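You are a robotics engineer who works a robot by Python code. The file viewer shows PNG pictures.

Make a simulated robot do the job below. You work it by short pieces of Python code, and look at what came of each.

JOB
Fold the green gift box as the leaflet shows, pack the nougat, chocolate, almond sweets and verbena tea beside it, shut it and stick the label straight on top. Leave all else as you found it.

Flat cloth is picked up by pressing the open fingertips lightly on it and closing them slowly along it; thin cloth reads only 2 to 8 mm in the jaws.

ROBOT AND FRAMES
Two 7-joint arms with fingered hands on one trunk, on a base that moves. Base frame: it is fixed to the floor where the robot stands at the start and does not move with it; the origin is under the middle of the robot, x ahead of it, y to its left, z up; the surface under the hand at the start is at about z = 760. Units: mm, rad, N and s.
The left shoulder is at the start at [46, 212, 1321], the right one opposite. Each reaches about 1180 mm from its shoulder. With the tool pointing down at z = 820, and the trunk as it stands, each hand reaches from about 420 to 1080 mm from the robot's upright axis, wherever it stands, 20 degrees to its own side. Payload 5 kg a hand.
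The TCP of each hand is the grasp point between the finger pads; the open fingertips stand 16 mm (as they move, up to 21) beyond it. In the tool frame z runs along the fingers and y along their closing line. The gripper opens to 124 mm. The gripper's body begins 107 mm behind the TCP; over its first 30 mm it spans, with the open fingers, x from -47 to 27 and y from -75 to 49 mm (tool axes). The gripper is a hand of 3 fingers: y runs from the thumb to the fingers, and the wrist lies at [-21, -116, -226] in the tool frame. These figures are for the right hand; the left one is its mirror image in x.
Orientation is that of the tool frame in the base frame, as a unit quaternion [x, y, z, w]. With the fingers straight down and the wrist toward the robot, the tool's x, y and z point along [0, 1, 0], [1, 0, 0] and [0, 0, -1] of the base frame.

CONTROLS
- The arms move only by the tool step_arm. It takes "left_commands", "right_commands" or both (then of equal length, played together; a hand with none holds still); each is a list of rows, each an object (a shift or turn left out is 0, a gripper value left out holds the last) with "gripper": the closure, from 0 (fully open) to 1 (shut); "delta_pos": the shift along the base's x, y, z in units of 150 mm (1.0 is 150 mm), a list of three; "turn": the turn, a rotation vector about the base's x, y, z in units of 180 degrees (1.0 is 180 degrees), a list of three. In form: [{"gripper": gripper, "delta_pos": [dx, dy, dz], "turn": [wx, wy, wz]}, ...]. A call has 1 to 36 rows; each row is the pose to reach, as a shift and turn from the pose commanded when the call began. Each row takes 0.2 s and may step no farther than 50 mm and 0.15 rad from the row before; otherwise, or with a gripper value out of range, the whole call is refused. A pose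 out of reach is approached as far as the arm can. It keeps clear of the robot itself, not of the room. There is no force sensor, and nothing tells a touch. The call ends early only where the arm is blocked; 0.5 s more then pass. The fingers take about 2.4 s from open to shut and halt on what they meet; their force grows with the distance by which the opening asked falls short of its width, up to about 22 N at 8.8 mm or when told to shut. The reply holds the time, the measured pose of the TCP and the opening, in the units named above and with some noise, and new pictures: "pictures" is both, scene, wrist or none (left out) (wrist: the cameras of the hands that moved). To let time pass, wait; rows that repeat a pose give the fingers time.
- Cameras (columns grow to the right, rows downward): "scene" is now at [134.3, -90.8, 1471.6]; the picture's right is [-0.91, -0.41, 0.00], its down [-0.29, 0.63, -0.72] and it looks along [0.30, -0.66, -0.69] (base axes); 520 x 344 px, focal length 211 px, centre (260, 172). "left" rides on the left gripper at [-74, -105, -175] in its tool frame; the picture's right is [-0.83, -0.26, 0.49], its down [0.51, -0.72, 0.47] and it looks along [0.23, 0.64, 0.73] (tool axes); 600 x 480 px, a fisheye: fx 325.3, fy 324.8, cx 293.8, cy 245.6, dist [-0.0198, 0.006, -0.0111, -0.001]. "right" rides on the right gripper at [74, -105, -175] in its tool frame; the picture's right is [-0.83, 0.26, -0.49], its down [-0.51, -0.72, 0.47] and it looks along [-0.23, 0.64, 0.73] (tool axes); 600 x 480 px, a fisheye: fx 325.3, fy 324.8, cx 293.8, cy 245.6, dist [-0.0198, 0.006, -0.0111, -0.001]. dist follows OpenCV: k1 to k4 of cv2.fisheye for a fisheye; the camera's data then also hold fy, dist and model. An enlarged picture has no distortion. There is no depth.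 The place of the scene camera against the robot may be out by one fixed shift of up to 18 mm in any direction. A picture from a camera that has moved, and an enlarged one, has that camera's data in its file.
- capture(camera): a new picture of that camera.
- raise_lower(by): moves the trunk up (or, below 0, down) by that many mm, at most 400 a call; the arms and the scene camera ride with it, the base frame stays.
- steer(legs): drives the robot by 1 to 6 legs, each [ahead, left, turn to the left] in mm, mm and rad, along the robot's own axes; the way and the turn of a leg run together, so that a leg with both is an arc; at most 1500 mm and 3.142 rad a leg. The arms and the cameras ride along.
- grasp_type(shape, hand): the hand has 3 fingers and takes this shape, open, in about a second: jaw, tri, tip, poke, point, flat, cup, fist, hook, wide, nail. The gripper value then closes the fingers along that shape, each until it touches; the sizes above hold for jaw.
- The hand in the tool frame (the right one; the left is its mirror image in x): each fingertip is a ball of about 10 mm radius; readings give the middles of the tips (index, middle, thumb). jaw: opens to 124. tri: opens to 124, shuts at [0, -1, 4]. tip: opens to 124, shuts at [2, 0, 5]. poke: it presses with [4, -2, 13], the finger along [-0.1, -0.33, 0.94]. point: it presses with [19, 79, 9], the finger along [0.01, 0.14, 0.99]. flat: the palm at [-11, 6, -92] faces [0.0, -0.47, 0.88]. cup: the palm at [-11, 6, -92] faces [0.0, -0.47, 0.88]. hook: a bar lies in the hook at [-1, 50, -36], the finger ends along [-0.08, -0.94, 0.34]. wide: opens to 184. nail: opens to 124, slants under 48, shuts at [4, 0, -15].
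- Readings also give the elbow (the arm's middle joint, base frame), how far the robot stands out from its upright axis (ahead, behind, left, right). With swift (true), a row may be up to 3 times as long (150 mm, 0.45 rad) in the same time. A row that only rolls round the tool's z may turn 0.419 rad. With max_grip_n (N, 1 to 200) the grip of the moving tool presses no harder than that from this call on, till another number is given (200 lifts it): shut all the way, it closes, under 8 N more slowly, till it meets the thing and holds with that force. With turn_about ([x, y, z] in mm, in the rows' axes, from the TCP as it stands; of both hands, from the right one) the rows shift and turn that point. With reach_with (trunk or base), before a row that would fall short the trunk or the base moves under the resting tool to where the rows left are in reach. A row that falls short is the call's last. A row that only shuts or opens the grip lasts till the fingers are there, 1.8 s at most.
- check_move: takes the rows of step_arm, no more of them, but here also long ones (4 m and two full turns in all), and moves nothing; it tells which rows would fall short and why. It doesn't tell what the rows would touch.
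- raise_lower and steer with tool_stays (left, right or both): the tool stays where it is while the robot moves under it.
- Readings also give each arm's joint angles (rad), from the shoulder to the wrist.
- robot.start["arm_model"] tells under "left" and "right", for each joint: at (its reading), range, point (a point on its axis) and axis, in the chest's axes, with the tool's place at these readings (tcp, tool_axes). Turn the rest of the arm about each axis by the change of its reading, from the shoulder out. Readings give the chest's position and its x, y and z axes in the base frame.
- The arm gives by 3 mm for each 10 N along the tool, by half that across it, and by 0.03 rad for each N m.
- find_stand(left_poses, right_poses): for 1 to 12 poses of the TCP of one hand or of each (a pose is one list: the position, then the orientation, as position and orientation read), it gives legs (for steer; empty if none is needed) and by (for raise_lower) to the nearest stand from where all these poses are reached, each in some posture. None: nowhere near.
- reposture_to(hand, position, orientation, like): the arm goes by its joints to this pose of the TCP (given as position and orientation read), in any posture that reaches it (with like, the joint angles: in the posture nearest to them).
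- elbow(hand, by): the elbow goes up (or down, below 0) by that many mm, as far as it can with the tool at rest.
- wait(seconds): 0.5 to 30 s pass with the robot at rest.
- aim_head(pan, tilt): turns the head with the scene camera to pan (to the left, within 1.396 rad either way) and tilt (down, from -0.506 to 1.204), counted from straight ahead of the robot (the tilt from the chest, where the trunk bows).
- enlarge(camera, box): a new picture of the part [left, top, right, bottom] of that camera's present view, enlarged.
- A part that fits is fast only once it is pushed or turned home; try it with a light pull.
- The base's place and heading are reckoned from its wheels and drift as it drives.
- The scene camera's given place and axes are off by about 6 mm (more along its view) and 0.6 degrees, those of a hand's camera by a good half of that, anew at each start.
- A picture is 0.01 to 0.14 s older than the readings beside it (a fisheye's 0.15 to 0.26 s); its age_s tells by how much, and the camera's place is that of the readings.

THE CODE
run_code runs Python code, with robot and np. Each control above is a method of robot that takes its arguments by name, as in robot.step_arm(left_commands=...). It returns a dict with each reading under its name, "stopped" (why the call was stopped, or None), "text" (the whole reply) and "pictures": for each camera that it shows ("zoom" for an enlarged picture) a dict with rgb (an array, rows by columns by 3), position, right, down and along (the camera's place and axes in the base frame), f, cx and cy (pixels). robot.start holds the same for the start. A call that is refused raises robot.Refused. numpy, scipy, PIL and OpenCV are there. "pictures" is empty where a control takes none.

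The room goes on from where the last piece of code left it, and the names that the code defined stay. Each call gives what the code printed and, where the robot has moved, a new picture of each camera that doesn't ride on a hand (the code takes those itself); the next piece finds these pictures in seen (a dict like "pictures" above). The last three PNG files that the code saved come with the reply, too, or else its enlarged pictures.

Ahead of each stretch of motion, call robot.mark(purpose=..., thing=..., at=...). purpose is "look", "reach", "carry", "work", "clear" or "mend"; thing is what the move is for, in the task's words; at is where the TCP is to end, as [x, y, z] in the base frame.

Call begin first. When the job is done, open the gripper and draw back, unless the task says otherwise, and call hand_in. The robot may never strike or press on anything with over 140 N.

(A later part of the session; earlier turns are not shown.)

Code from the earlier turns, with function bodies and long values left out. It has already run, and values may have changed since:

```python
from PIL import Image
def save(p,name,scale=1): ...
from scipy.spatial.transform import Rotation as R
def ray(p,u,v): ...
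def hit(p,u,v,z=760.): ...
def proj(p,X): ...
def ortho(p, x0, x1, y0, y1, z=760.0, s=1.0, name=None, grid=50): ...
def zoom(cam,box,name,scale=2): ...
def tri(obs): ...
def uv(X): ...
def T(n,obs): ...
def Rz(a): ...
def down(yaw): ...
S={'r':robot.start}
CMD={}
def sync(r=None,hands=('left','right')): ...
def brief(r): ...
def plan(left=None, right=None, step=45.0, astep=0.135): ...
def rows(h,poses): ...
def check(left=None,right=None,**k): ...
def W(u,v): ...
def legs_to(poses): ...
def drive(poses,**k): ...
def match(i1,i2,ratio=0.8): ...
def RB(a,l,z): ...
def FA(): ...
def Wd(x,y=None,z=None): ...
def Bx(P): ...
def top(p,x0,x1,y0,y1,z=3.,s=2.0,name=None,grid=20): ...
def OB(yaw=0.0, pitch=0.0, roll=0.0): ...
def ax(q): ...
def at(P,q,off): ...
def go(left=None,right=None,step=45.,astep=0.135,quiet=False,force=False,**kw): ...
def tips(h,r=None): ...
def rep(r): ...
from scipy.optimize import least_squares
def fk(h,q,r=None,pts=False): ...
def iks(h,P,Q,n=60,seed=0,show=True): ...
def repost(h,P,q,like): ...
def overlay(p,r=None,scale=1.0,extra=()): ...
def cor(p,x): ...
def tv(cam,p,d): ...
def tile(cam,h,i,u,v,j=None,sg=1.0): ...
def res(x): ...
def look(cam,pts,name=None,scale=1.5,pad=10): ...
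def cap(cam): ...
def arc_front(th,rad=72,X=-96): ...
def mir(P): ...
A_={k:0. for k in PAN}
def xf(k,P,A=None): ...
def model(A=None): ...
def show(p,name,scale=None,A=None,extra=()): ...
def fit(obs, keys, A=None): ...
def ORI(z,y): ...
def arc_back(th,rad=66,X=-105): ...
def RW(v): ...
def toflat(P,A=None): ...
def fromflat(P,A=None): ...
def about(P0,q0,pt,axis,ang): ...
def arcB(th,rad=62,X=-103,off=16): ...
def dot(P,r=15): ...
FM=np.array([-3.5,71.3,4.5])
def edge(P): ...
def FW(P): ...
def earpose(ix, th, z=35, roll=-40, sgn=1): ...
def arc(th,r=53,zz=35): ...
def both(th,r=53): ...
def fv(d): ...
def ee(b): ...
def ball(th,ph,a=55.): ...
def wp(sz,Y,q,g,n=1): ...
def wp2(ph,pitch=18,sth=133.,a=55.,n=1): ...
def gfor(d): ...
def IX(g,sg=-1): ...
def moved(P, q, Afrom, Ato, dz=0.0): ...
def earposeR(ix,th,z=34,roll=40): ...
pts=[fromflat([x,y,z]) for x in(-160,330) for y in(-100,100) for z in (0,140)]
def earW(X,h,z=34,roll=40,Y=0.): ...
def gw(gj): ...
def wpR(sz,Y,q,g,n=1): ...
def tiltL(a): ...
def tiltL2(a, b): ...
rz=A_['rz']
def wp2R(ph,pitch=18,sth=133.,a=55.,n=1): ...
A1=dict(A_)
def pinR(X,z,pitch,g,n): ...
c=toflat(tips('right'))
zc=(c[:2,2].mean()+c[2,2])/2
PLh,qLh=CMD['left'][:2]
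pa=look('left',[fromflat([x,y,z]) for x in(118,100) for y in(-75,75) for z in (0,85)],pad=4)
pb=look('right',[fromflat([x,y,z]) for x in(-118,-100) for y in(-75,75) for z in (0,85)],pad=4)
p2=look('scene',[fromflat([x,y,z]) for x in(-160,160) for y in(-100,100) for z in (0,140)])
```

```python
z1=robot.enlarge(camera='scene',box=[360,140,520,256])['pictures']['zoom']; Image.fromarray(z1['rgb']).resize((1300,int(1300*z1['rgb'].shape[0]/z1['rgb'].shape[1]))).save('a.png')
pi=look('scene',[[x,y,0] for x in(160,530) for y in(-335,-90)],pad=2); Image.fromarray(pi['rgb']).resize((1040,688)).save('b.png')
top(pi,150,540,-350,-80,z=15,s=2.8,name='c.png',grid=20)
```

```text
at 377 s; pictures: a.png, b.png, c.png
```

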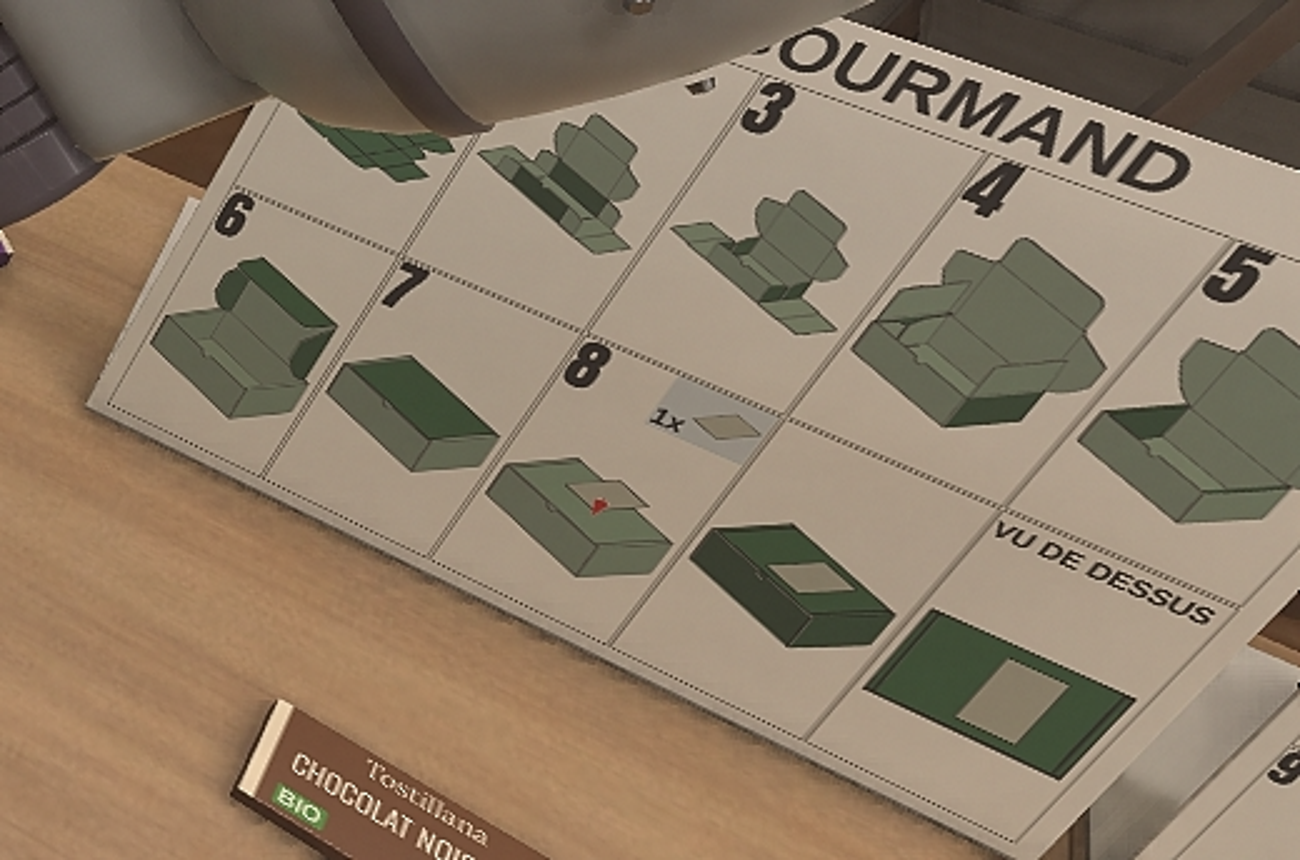

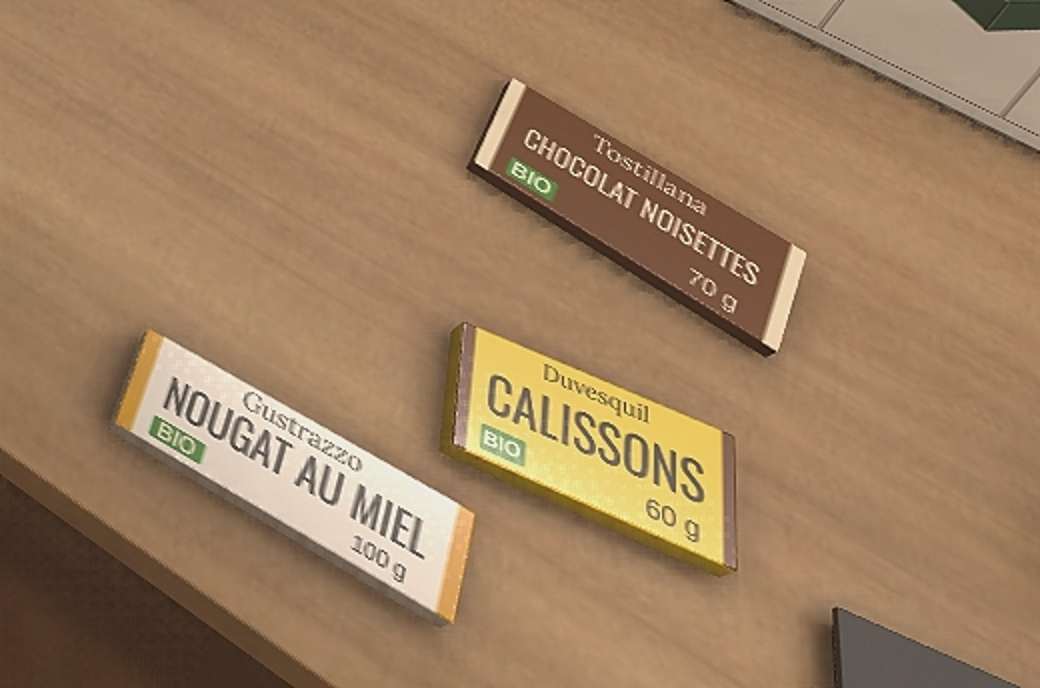

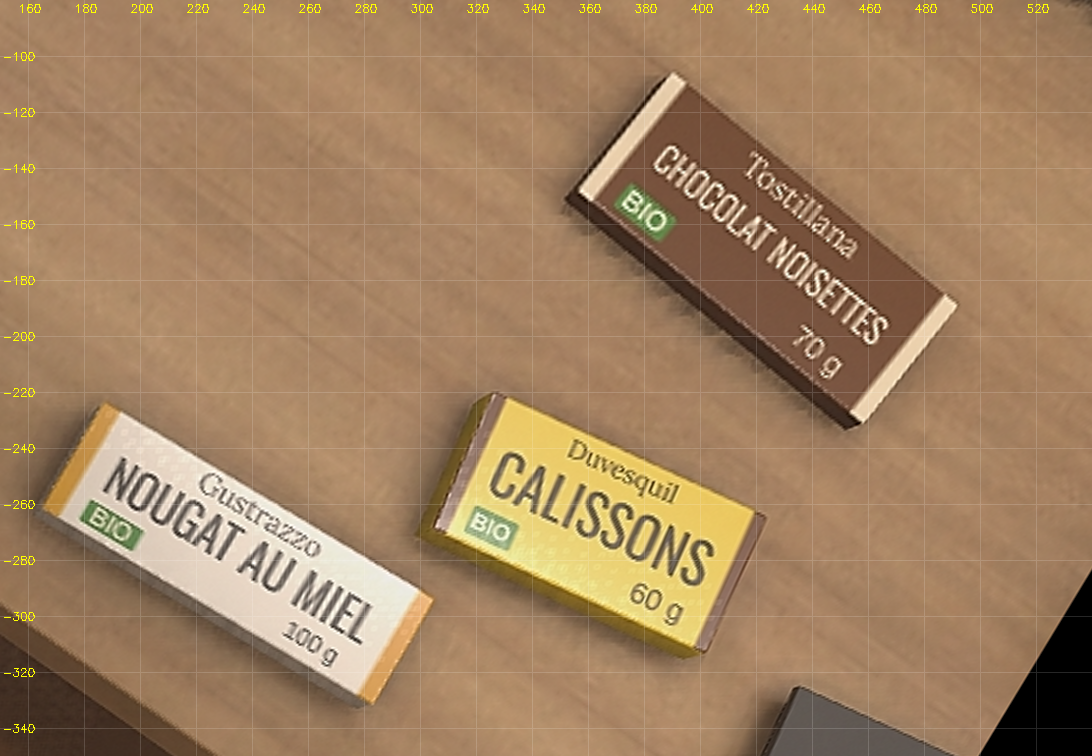

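```python
fit([(p2,2,(728,562),'base',(120.5,-77,-1.5)),(p2,2,(318,452),'base',(-120.5,-77,-1.5)),(p2,2,(505,444),'F',(0,-146))],['x','y','rz'])
rz=A_['rz']
qD=OB(rz,0,-40); gD=0.45
def wpD(x,y,z,n=1,q=None): q=q or qD; return (at(fromflat([x,y,z]),q,IX(gD)),q,gD,n)
qHR=OB(rz+88,-4.5,0); gH=gw(0.)
apL=[wpD(-150,10,160,q=OB(rz-45,0,-18)),wpD(-208,55,168),wpD(-203,100,166,2),wpD(-168,95,160,2)]
apR=[(at(fromflat([42,4,110]),qHR,FM),qHR,gH),(at(fromflat([38,6,35]),qHR,FM),qHR,gH),(at(fromflat([38,6,12]),qHR,FM),qHR,gH),(at(fromflat([38,6,0.5]),qHR,FM),qHR,gH)]
swL=[wpD(-167,65,158,2),wpD(-161,40,154,2),wpD(-150,26,152,2),wpD(-135,21,153,1),wpD(-120,22,156,2),wpD(-102,29,158,2),wpD(-86,38,160,2)]
check(left=apL+swL,right=apR)
def cuboid(p,s,tops,bots,x0):
    def f(x):
        cx,cy,a,L,Wi,H=x; Rr=R.from_rotvec([0,0,np.radians(a)]); r=[]
        for sg,px,z in [(k,v,1+H) for k,v in tops.items()]+[(k,v,1) for k,v in bots.items()]:
            w=Wd(np.array([cx,cy,z])+Rr.apply([sg[0]*L/2,sg[1]*Wi/2,0])); r+=list((proj(p,w)+.5)*s-.5-np.array(px))
        return r
    o=least_squares(f,x0); print(o.x.round(1),np.abs(o.fun).max().round(1)); return o.x
IT={}
IT['nougat']=cuboid(pi,2,{(-1,1):(148,331),(1,1):(476,513),(1,-1):(450,622),(-1,-1):(116,424)},{(-1,-1):(111,431),(1,-1):(441,628)},[235,-278,-31,135,43,14])
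IT['calissons']=cuboid(pi,2,{(-1,1):(466,323),(1,1):(737,435),(1,-1):(736,569),(-1,-1):(454,445)},{(-1,-1):(440,452),(1,-1):(720,576),(-1,1):(452,330)},[365,-268,-25,104,54,18])
IT['chocolate']=cuboid(pi,2,{(-1,1):(513,79),(1,1):(807,252),(1,-1):(778,349),(-1,-1):(475,161)},{(-1,-1):(468,169),(1,-1):(768,356)},[425,-168,-39,131,54,10])
```

```text
{'x': -86.3, 'y': 53.6, 'rz': -16.2} res [1.2 1.9 2.5]
every row is in reach
left fingertips at the last pose, as now bent (base frame): [[488.0, -1126.0, 920.0], [486.0, -1145.0, 903.0], [630.0, -1138.0, 916.0]]
right fingertips at the last pose, as now bent (base frame): [[562.0, -999.0, 761.0], [538.0, -997.0, 761.0], [561.0, -868.0, 772.0]]
[ 236.2 -277.3  -30.5  137.1   43.8   10.5] 1.7
[ 365.1 -266.2  -24.4  107.2   53.5   13.4] 1.7
[ 428.2 -166.3  -38.8  132.4   53.8    8.4] 0.9
at 379 s; pictures: scene
```

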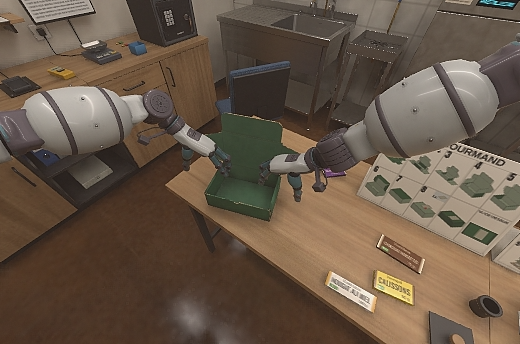

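```python
robot.mark(purpose="reach",thing="left side flap of the lid",at=apL[-1][0].tolist())
go(left=apL,right=apR)
pts=[fromflat([x,y,z]) for x in(-230,160) for y in(-100,100) for z in (0,260)]
p2=look('scene',pts); p=cap('left'); p3=cap('right')
show(p,'a.png'); show(p2,'b.png',scale=2); show(p3,'c.png'); print(toflat(tips('left')),toflat(tips('right')))
```

```text
t 384.7
 left: tcp [-242.9, 151.0, 158.3] err [-0.8, -1.8, 0.9] aerr 0.1 open 68.0 tips [[-220.4, 190.2, 160.4], [-239.7, 195.4, 143.9], [-253.1, 107.0, 154.7]] elb [-604.0, -286.0, 484.0] j [1.66, 0.96, -1.74, 1.46, 2.33, -0.49, -0.15]
 right: tcp [16.4, 25.4, 20.7] err [-1.6, 2.0, 10.1] aerr 2.9 open 123.4 tips [[-53.3, 39.0, 15.0], [-43.1, 60.5, 13.7], [84.1, 2.8, 19.1]] elb [445.0, -165.0, 502.0] j [1.8, 0.61, -2.13, 1.7, 1.51, -0.36, -0.18]
[[-166.88863431   93.94095551  160.36158359]
 [-186.85125985   93.52932096  143.85903414]
 [-175.11919921    4.93584437  154.67405416]] [[ 35.70210002  -4.83678389  14.99552512]
 [ 39.58912778  18.65869666  13.69037812]
 [177.75999265  -1.33878923  19.1100329 ]]
at 385 s; pictures: scene, a.png, b.png, c.png
```

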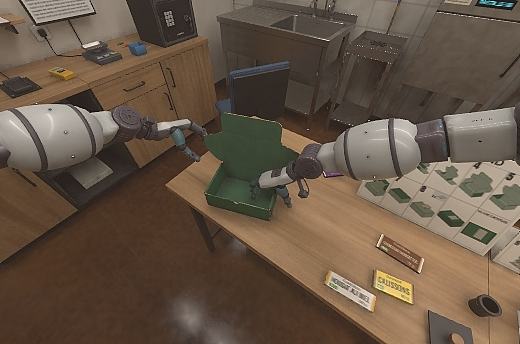

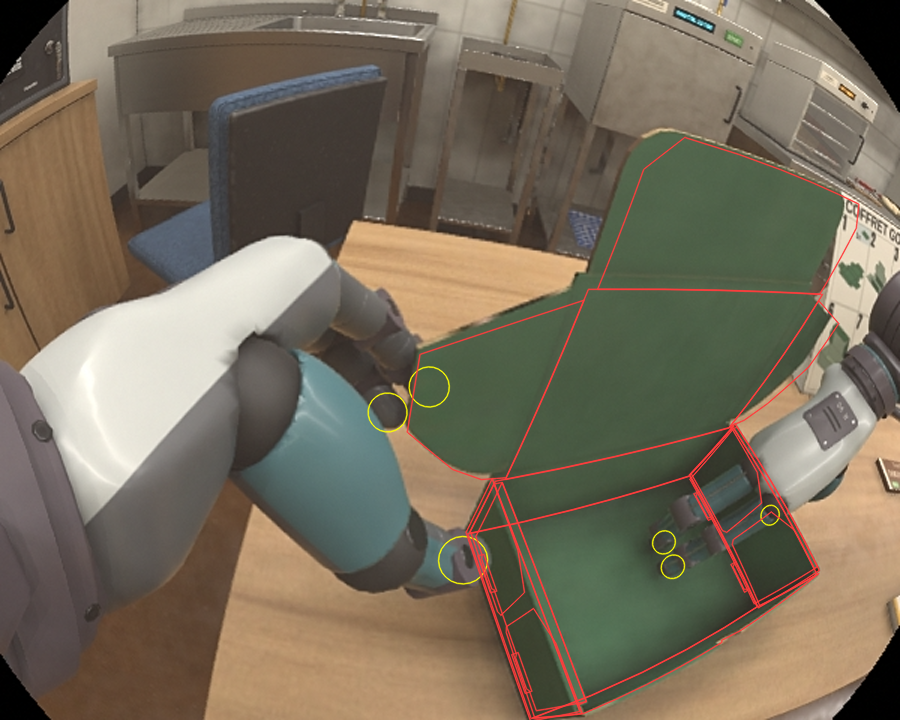

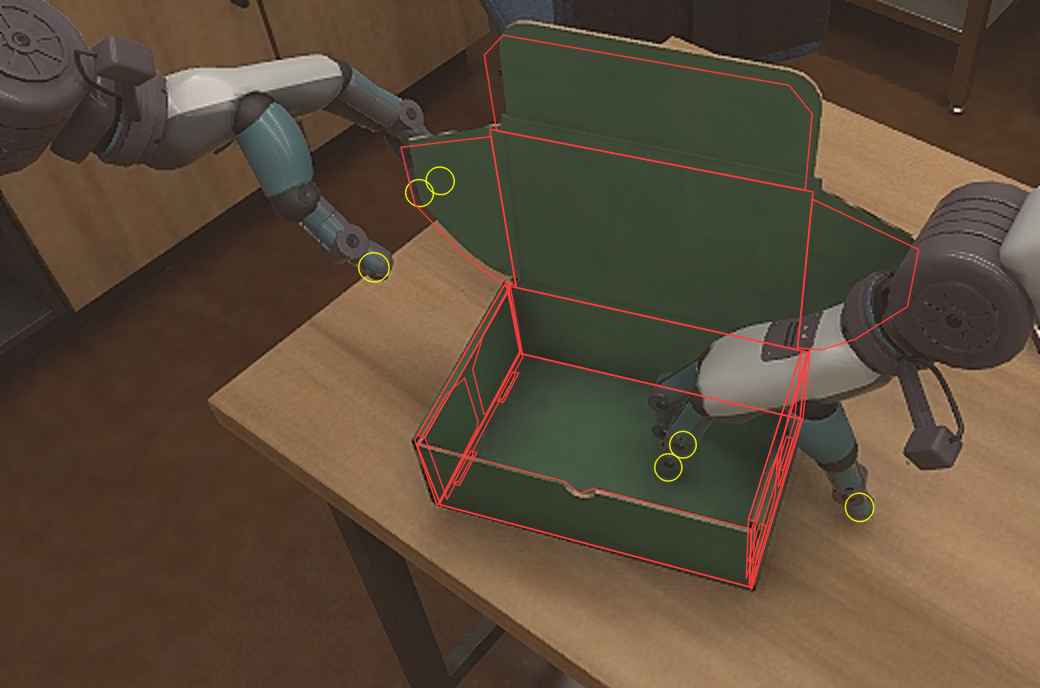

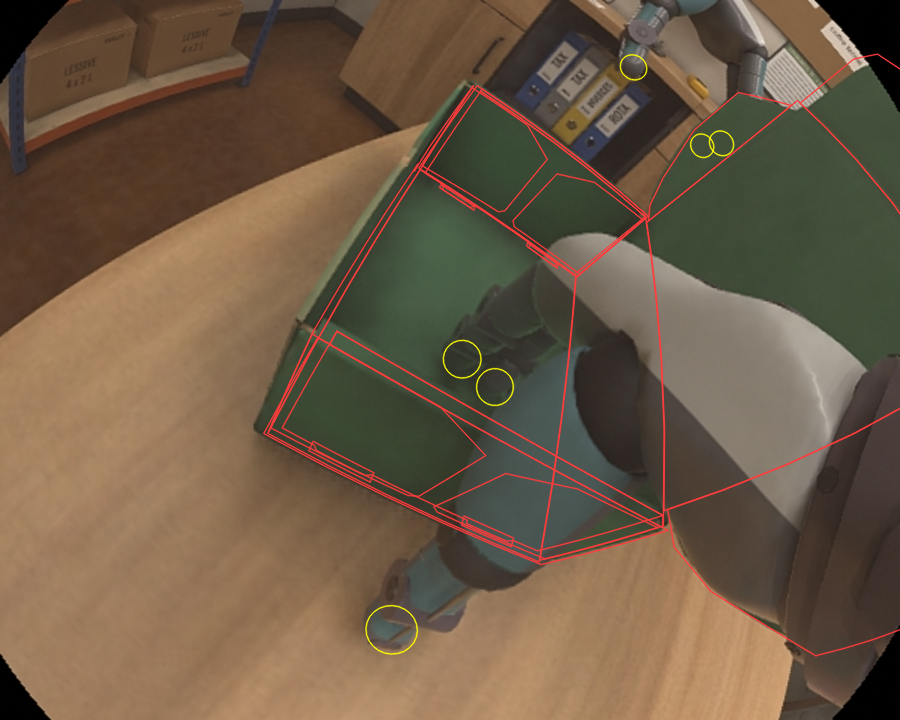

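```python
robot.mark(purpose="work",thing="left side flap of the lid",at=swL[-1][0].tolist())
swL=[wpD(-166,68,158,2),wpD(-160,45,154,2),wpD(-149,31,152,2),wpD(-135,26,153,2),wpD(-120,26,156,2)]
go(left=swL)
p2=look('scene',pts); p=cap('left'); p3=cap('right')
A1=dict(A_); A1.update(dL=90,B=89,lid=0)
show(p,'a.png',A=A1); show(p2,'b.png',scale=2,A=A1); show(p3,'c.png',A=A1); print(toflat(tips('left')),toflat(tips('right')))
```

```text
t 387.2
 left: tcp [-216.5, 72.2, 155.5] err [-1.3, -1.0, 2.1] aerr 0.4 open 68.1 tips [[-194.5, 110.8, 156.8], [-213.5, 116.5, 141.0], [-226.5, 28.1, 152.0]] elb [-633.0, -319.0, 506.0] j [1.74, 1.06, -1.9, 1.72, 2.2, -0.33, 0.02]
 right: tcp [16.4, 26.4, 21.0] err [-1.6, 3.0, 10.4] aerr 2.9 open 124.8 tips [[-53.3, 40.0, 15.3], [-47.3, 63.9, 14.7], [84.2, 3.8, 19.4]] elb [445.0, -165.0, 502.0] j [1.8, 0.61, -2.13, 1.7, 1.5, -0.36, -0.18]
[[-119.86532962   24.81901546  156.77374252]
 [-139.76850018   25.07091469  140.97468089]
 [-127.56617208  -63.43787256  151.96138955]] [[ 35.47589013  -3.84238504  15.29552512]
 [ 34.57963123  20.81534654  14.66070737]
 [177.53378277  -0.34439037  19.4100329 ]]
at 387 s; pictures: scene, a.png, b.png, c.png
```

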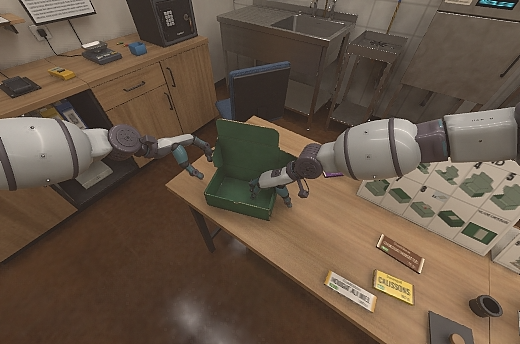

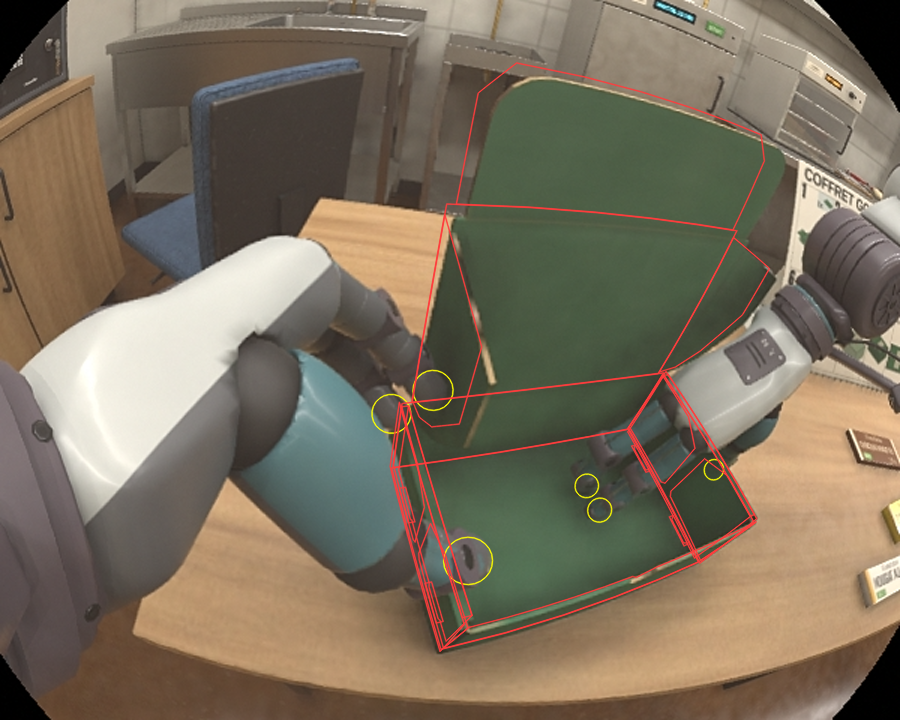

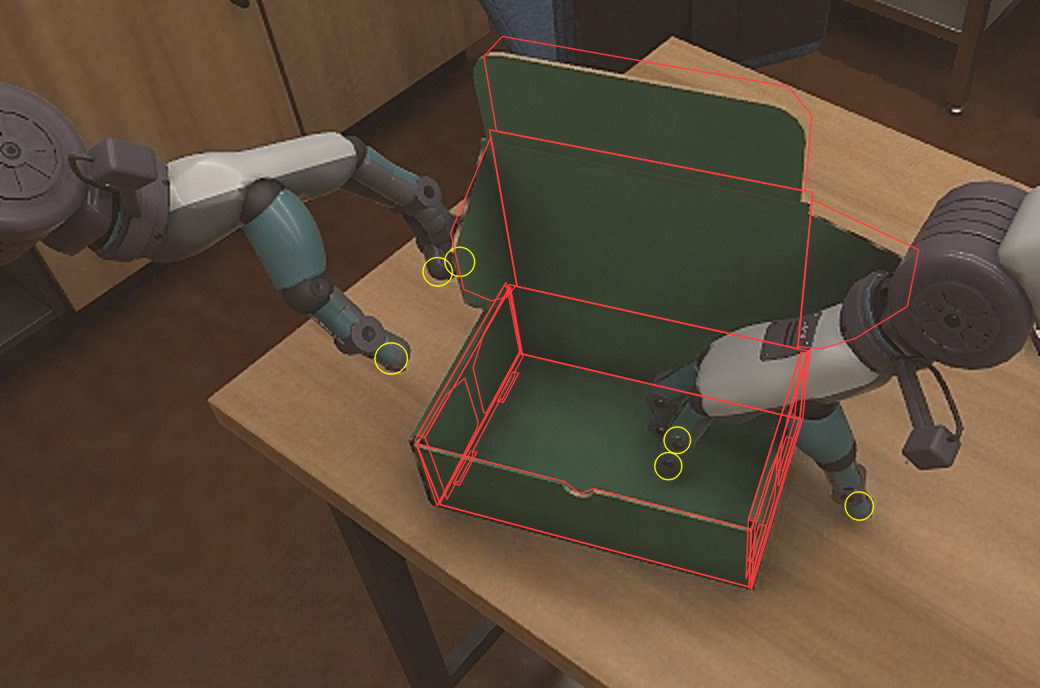

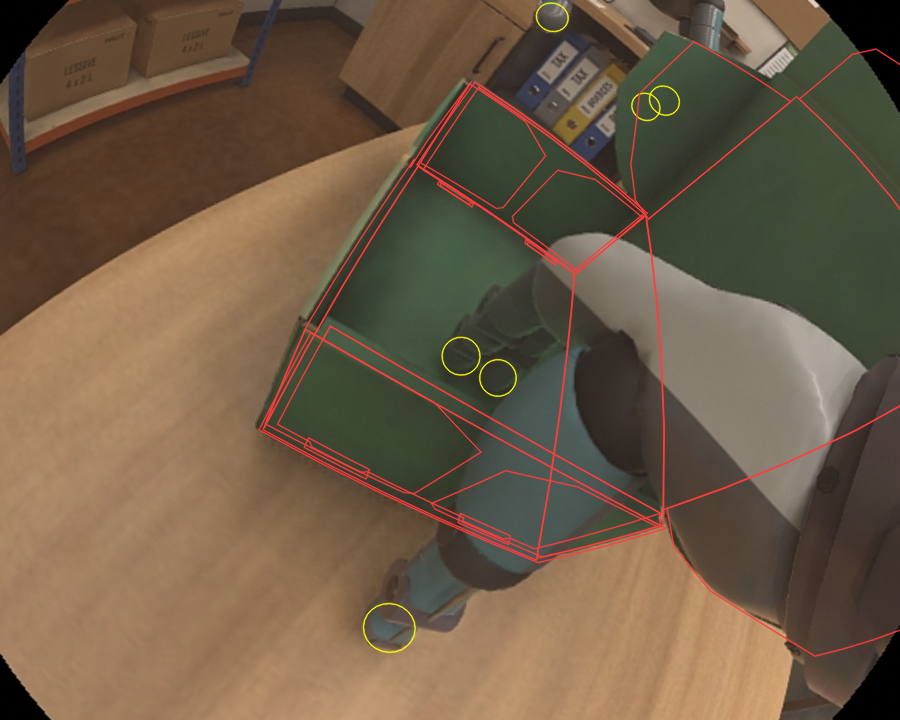

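```python
go(left=[wpD(-105,30,158,2),wpD(-90,37,160,2)])
p2=look('scene',pts); p=cap('left'); p3=cap('right')
A1=dict(A_); A1.update(dL=125,B=89,lid=-5)
show(p,'a.png',A=A1); show(p2,'b.png',scale=2,A=A1); print(toflat(tips('left')))
```

```text
t 388.5
 left: tcp [-185.2, 75.1, 158.4] err [-1.9, -0.4, 1.0] aerr 0.5 open 68.1 tips [[-163.5, 113.7, 160.3], [-182.3, 119.4, 143.7], [-195.2, 31.0, 155.0]] elb [-618.0, -299.0, 517.0] j [1.79, 1.02, -1.96, 1.74, 2.13, -0.28, 0.13]
 right: tcp [15.2, 25.2, 19.5] err [-2.8, 1.8, 8.9] aerr 2.8 open 125.6 tips [[-54.5, 38.8, 13.7], [-47.3, 63.5, 13.6], [82.9, 2.6, 18.1]] elb [443.0, -163.0, 503.0] j [1.8, 0.61, -2.13, 1.7, 1.5, -0.36, -0.18]
[[ -90.8989006    36.30010781  160.30162001]
 [-110.52886766   36.4938719   143.71015086]
 [ -98.33025471  -51.97608505  155.00929066]]
at 388 s; pictures: scene, a.png, b.png
```

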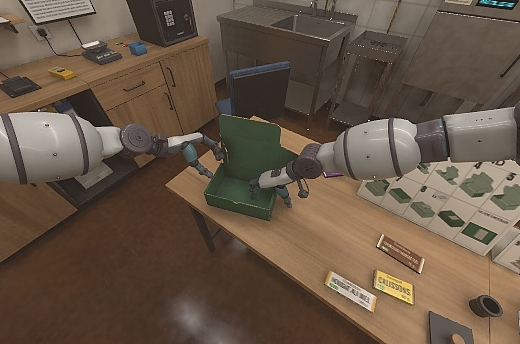

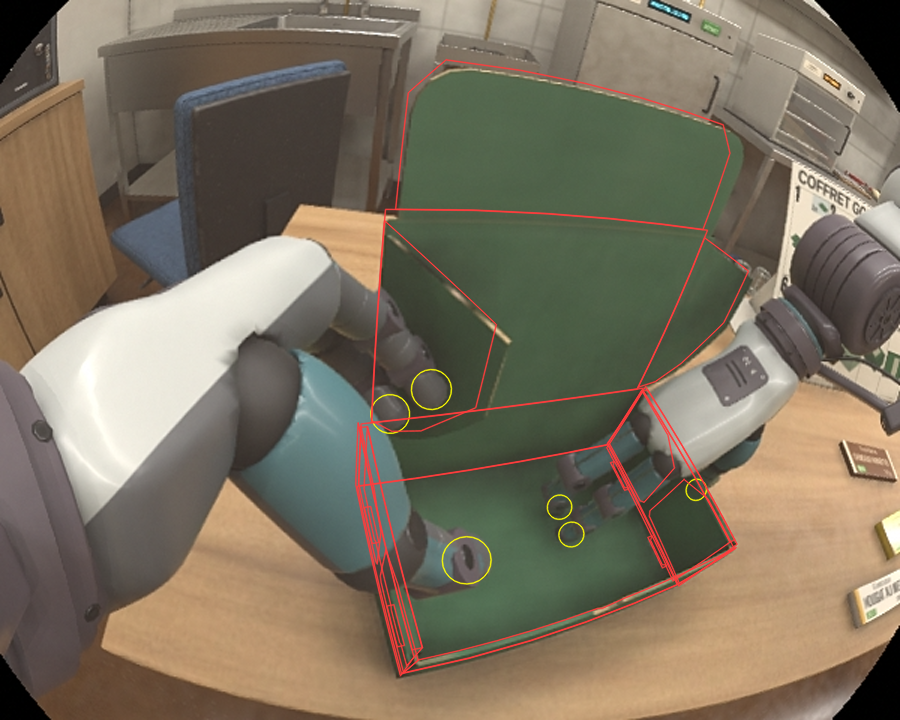

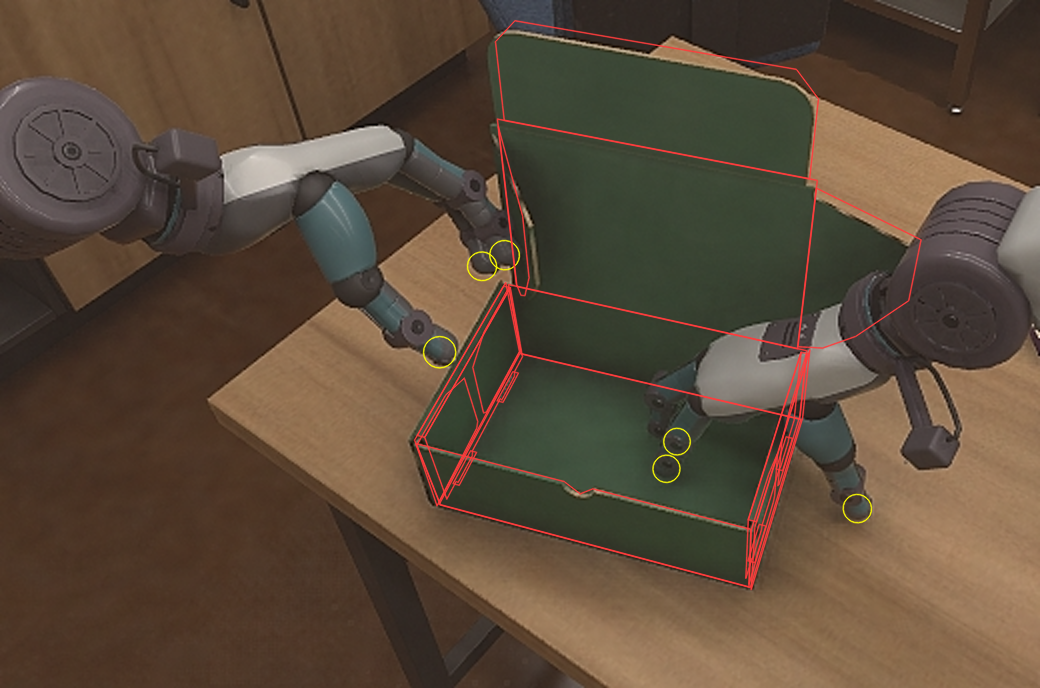

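```python
robot.mark(purpose="clear",thing="left side flap of the lid",at=wpD(-215,35,125)[0].tolist())
go(left=[wpD(-125,28,157,2),wpD(-165,28,152),wpD(-215,35,125,q=OB(rz,0,-45))])
p2=look('scene',pts); p=cap('left'); p3=cap('right')
A1=dict(A_); A1.update(dL=95,B=89,lid=-2)
show(p,'a.png',A=A1); show(p2,'b.png',scale=2,A=A1); show(p3,'c.png',A=A1); print(toflat(tips('left')))
```

```text
t 390.6
 left: tcp [-306.4, 106.2, 121.3] err [-2.7, -2.0, -0.3] aerr 0.3 open 68.7 tips [[-285.1, 145.9, 122.5], [-301.9, 150.2, 105.9], [-316.4, 62.2, 118.1]] elb [-626.0, -336.0, 450.0] j [1.46, 1.06, -1.59, 1.43, 2.51, -0.59, -0.39]
 right: tcp [15.1, 25.1, 20.2] err [-3.0, 1.7, 9.6] aerr 2.8 open 124.7 tips [[-54.6, 38.7, 14.4], [-47.7, 61.7, 13.3], [82.8, 2.5, 18.8]] elb [443.0, -164.0, 501.0] j [1.8, 0.61, -2.13, 1.69, 1.51, -0.36, -0.18]
[[-216.66388075   33.32953892  122.52676761]
 [-234.0177175    32.78823735  105.94209569]
 [-223.43825288  -55.77946342  118.07664588]]
at 391 s; pictures: scene, a.png, b.png, c.png
```

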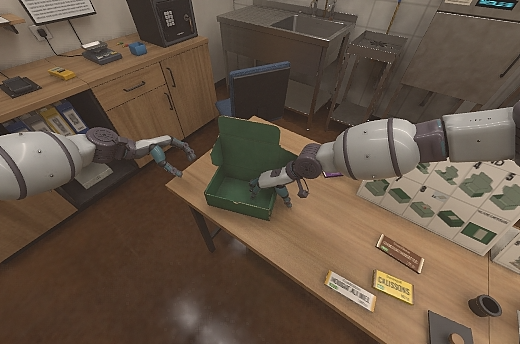

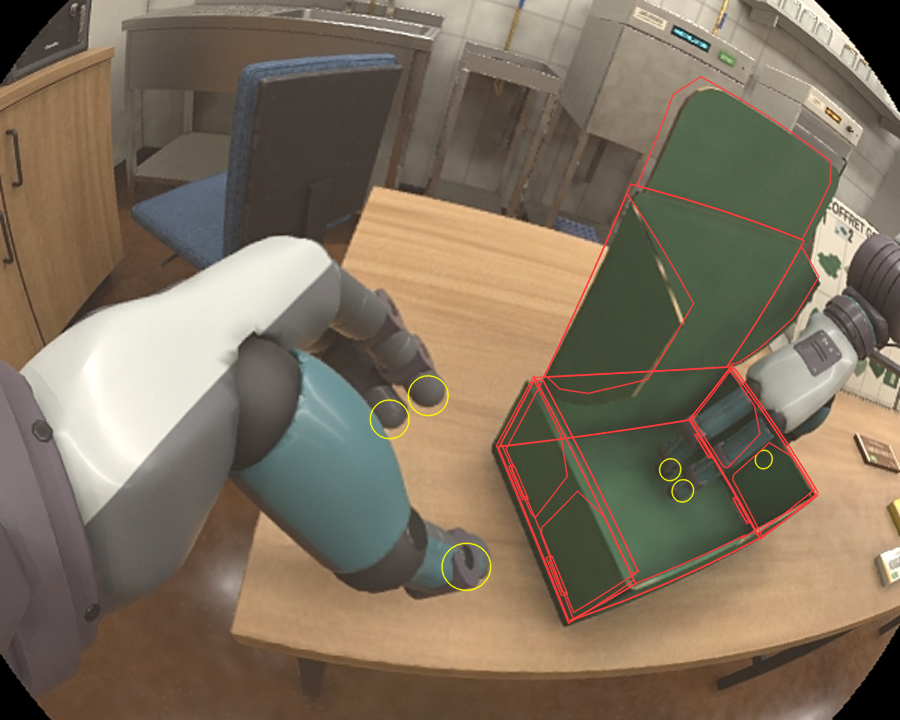

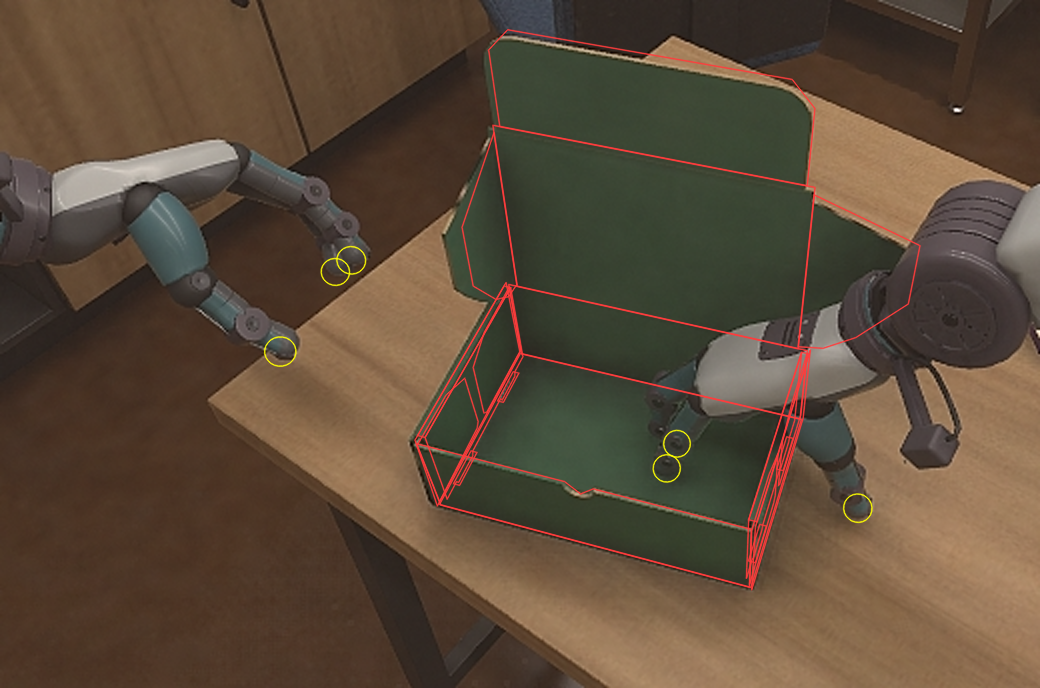

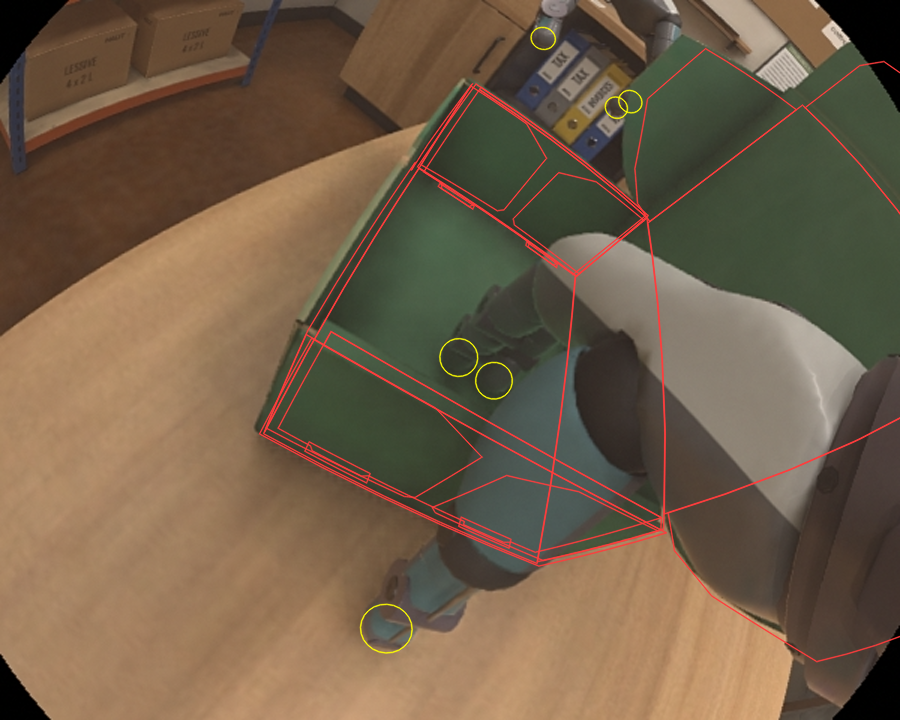

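```python
fit([(p2,2,(443,231),'dL',(-181,274)),(p,1.5,(682,322),'dL',(-181,274)),(p,1.5,(634,397),'dL',(-181,222)),(p3,1.5,(683,37),'dL',(-181,274)),(p2,2,(455,290),'dL',(-181,222))],['dL','lid'],A1)
box=[fromflat([x,y,z]) for x in(-125,-100) for y in(0,82) for z in (75,150)]
pa=look('left',box,pad=3); Image.fromarray(pa['rgb']).resize((900,900)).save('a.png')
pb=look('right',box,pad=3); Image.fromarray(pb['rgb']).resize((900,900)).save('c.png')
pc=look('scene',box,pad=3); Image.fromarray(pc['rgb']).resize((1040,688)).save('b.png')
```

```text
{'dL': 85.5, 'lid': 1.9} res [4.1 0.9 2.7 2.9 1.1]
at 391 s; pictures: a.png, c.png, b.png
```

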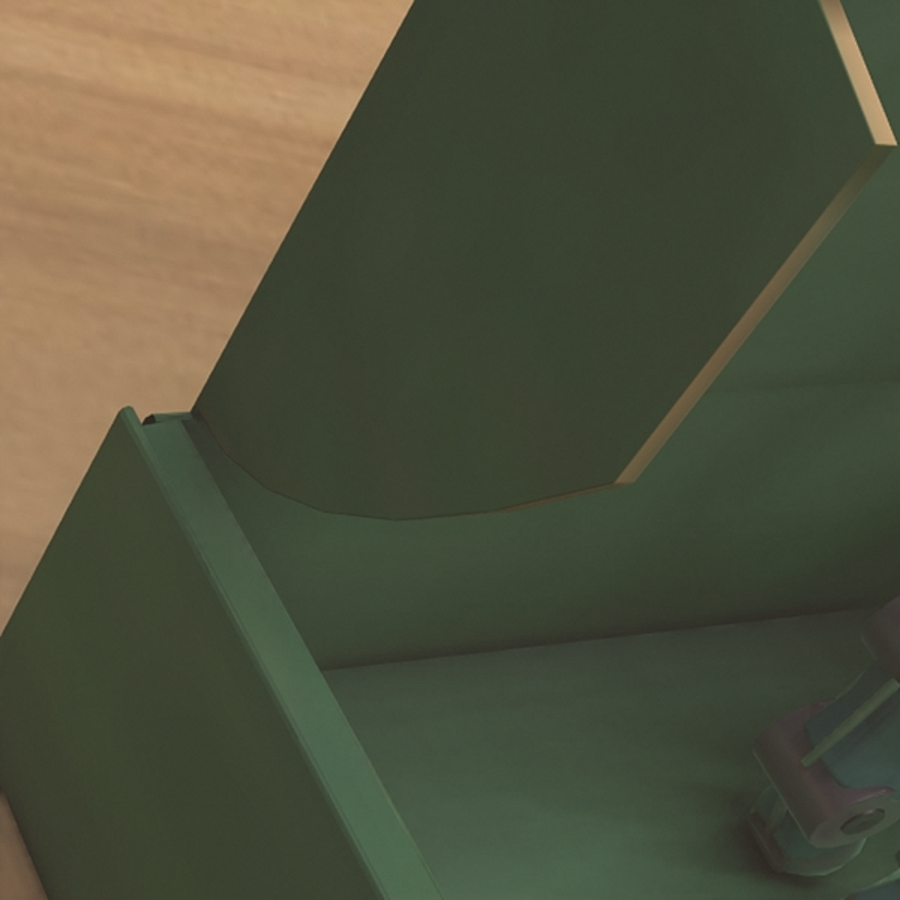

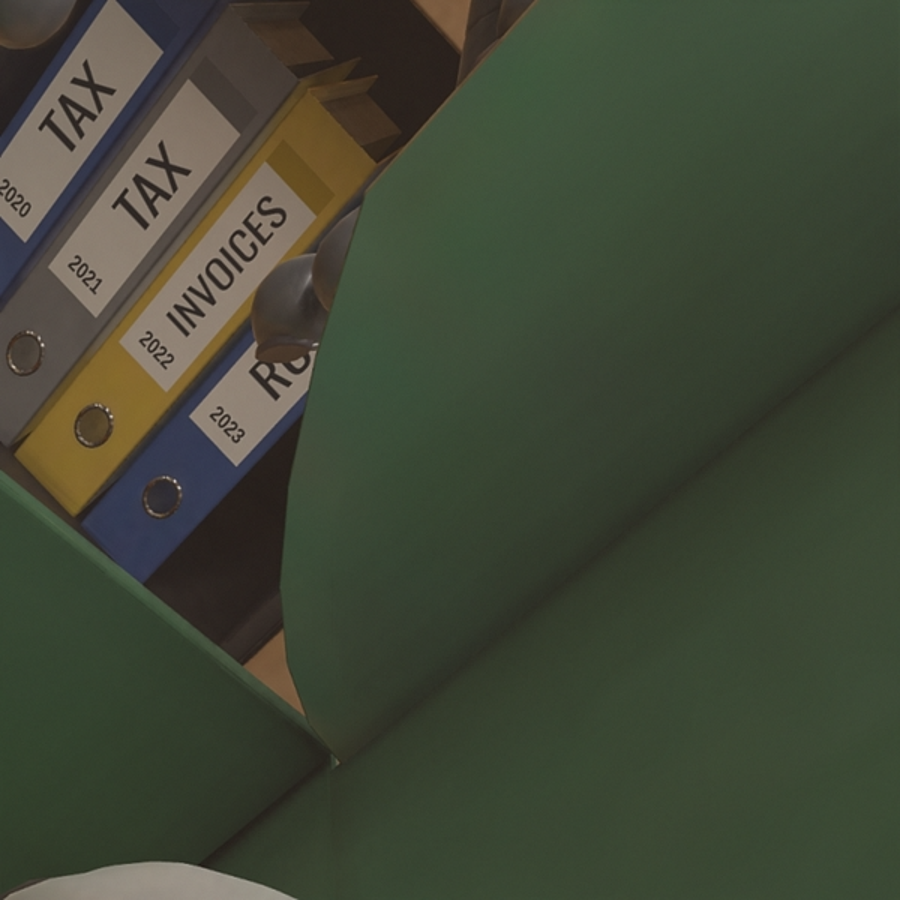

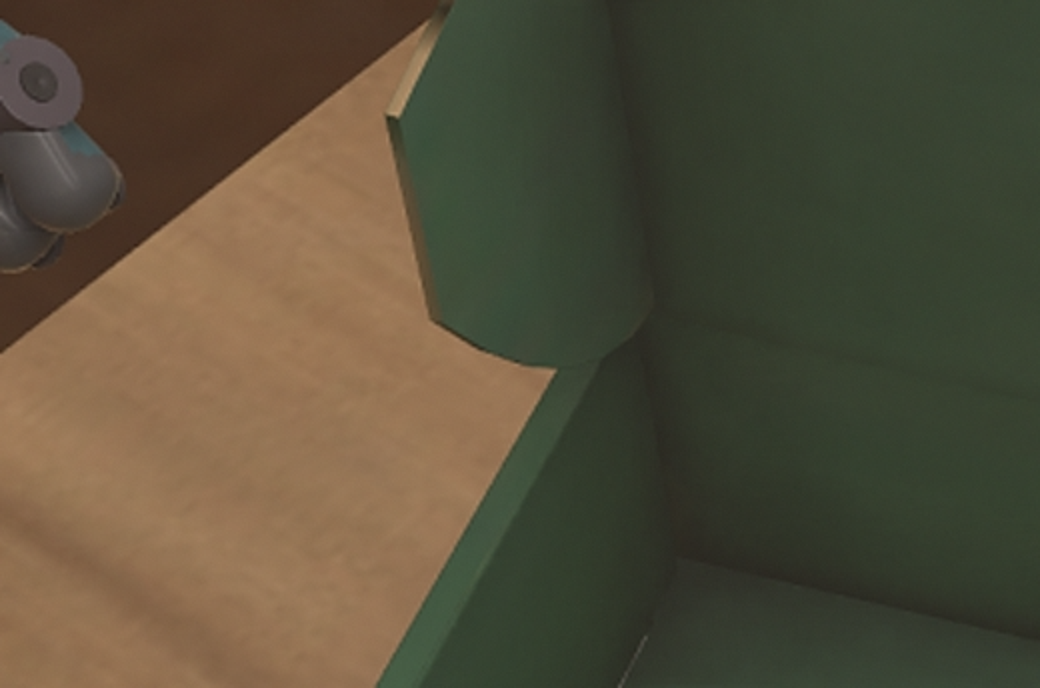

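```python
robot.mark(purpose="mend",thing="left side flap of the lid",at=wpD(-82,40,160)[0].tolist())
go(left=[wpD(-140,27,156),wpD(-108,29,158,2),wpD(-92,35,160,1),wpD(-82,40,160,2)],quiet=True)
pm=cap('left'); print(toflat(tips('left')))
go(left=[wpD(-125,28,157,2),wpD(-165,28,152),wpD(-215,35,125,q=OB(rz,0,-45))])
p2=look('scene',pts); p=cap('left'); p3=cap('right')
A1.update(dL=93,lid=1.9)
show(p,'a.png',A=A1); show(p2,'b.png',scale=2,A=A1); A2=dict(A1); A2.update(dL=140,lid=-3); show(pm,'c.png',A=A2)
```

```text
[[ -82.16451602   36.67009427  159.87022876]
 [-101.43609238   37.61486629  142.39099106]
 [ -89.53179245  -51.01195533  152.73430445]]
t 394.1
 left: tcp [-301.7, 107.0, 121.2] err [2.0, -1.2, -0.4] aerr 0.1 open 68.7 tips [[-281.0, 146.2, 123.5], [-297.3, 151.0, 106.1], [-311.7, 62.9, 117.7]] elb [-630.0, -337.0, 446.0] j [1.45, 1.06, -1.56, 1.44, 2.49, -0.58, -0.37]
 right: tcp [15.0, 25.2, 20.2] err [-3.0, 1.8, 9.6] aerr 3.0 open 124.8 tips [[-54.7, 38.7, 14.6], [-48.0, 60.9, 13.8], [82.8, 2.8, 18.5]] elb [442.0, -165.0, 499.0] j [1.8, 0.61, -2.13, 1.7, 1.5, -0.36, -0.18]
at 394 s; pictures: scene, a.png, b.png, c.png
```

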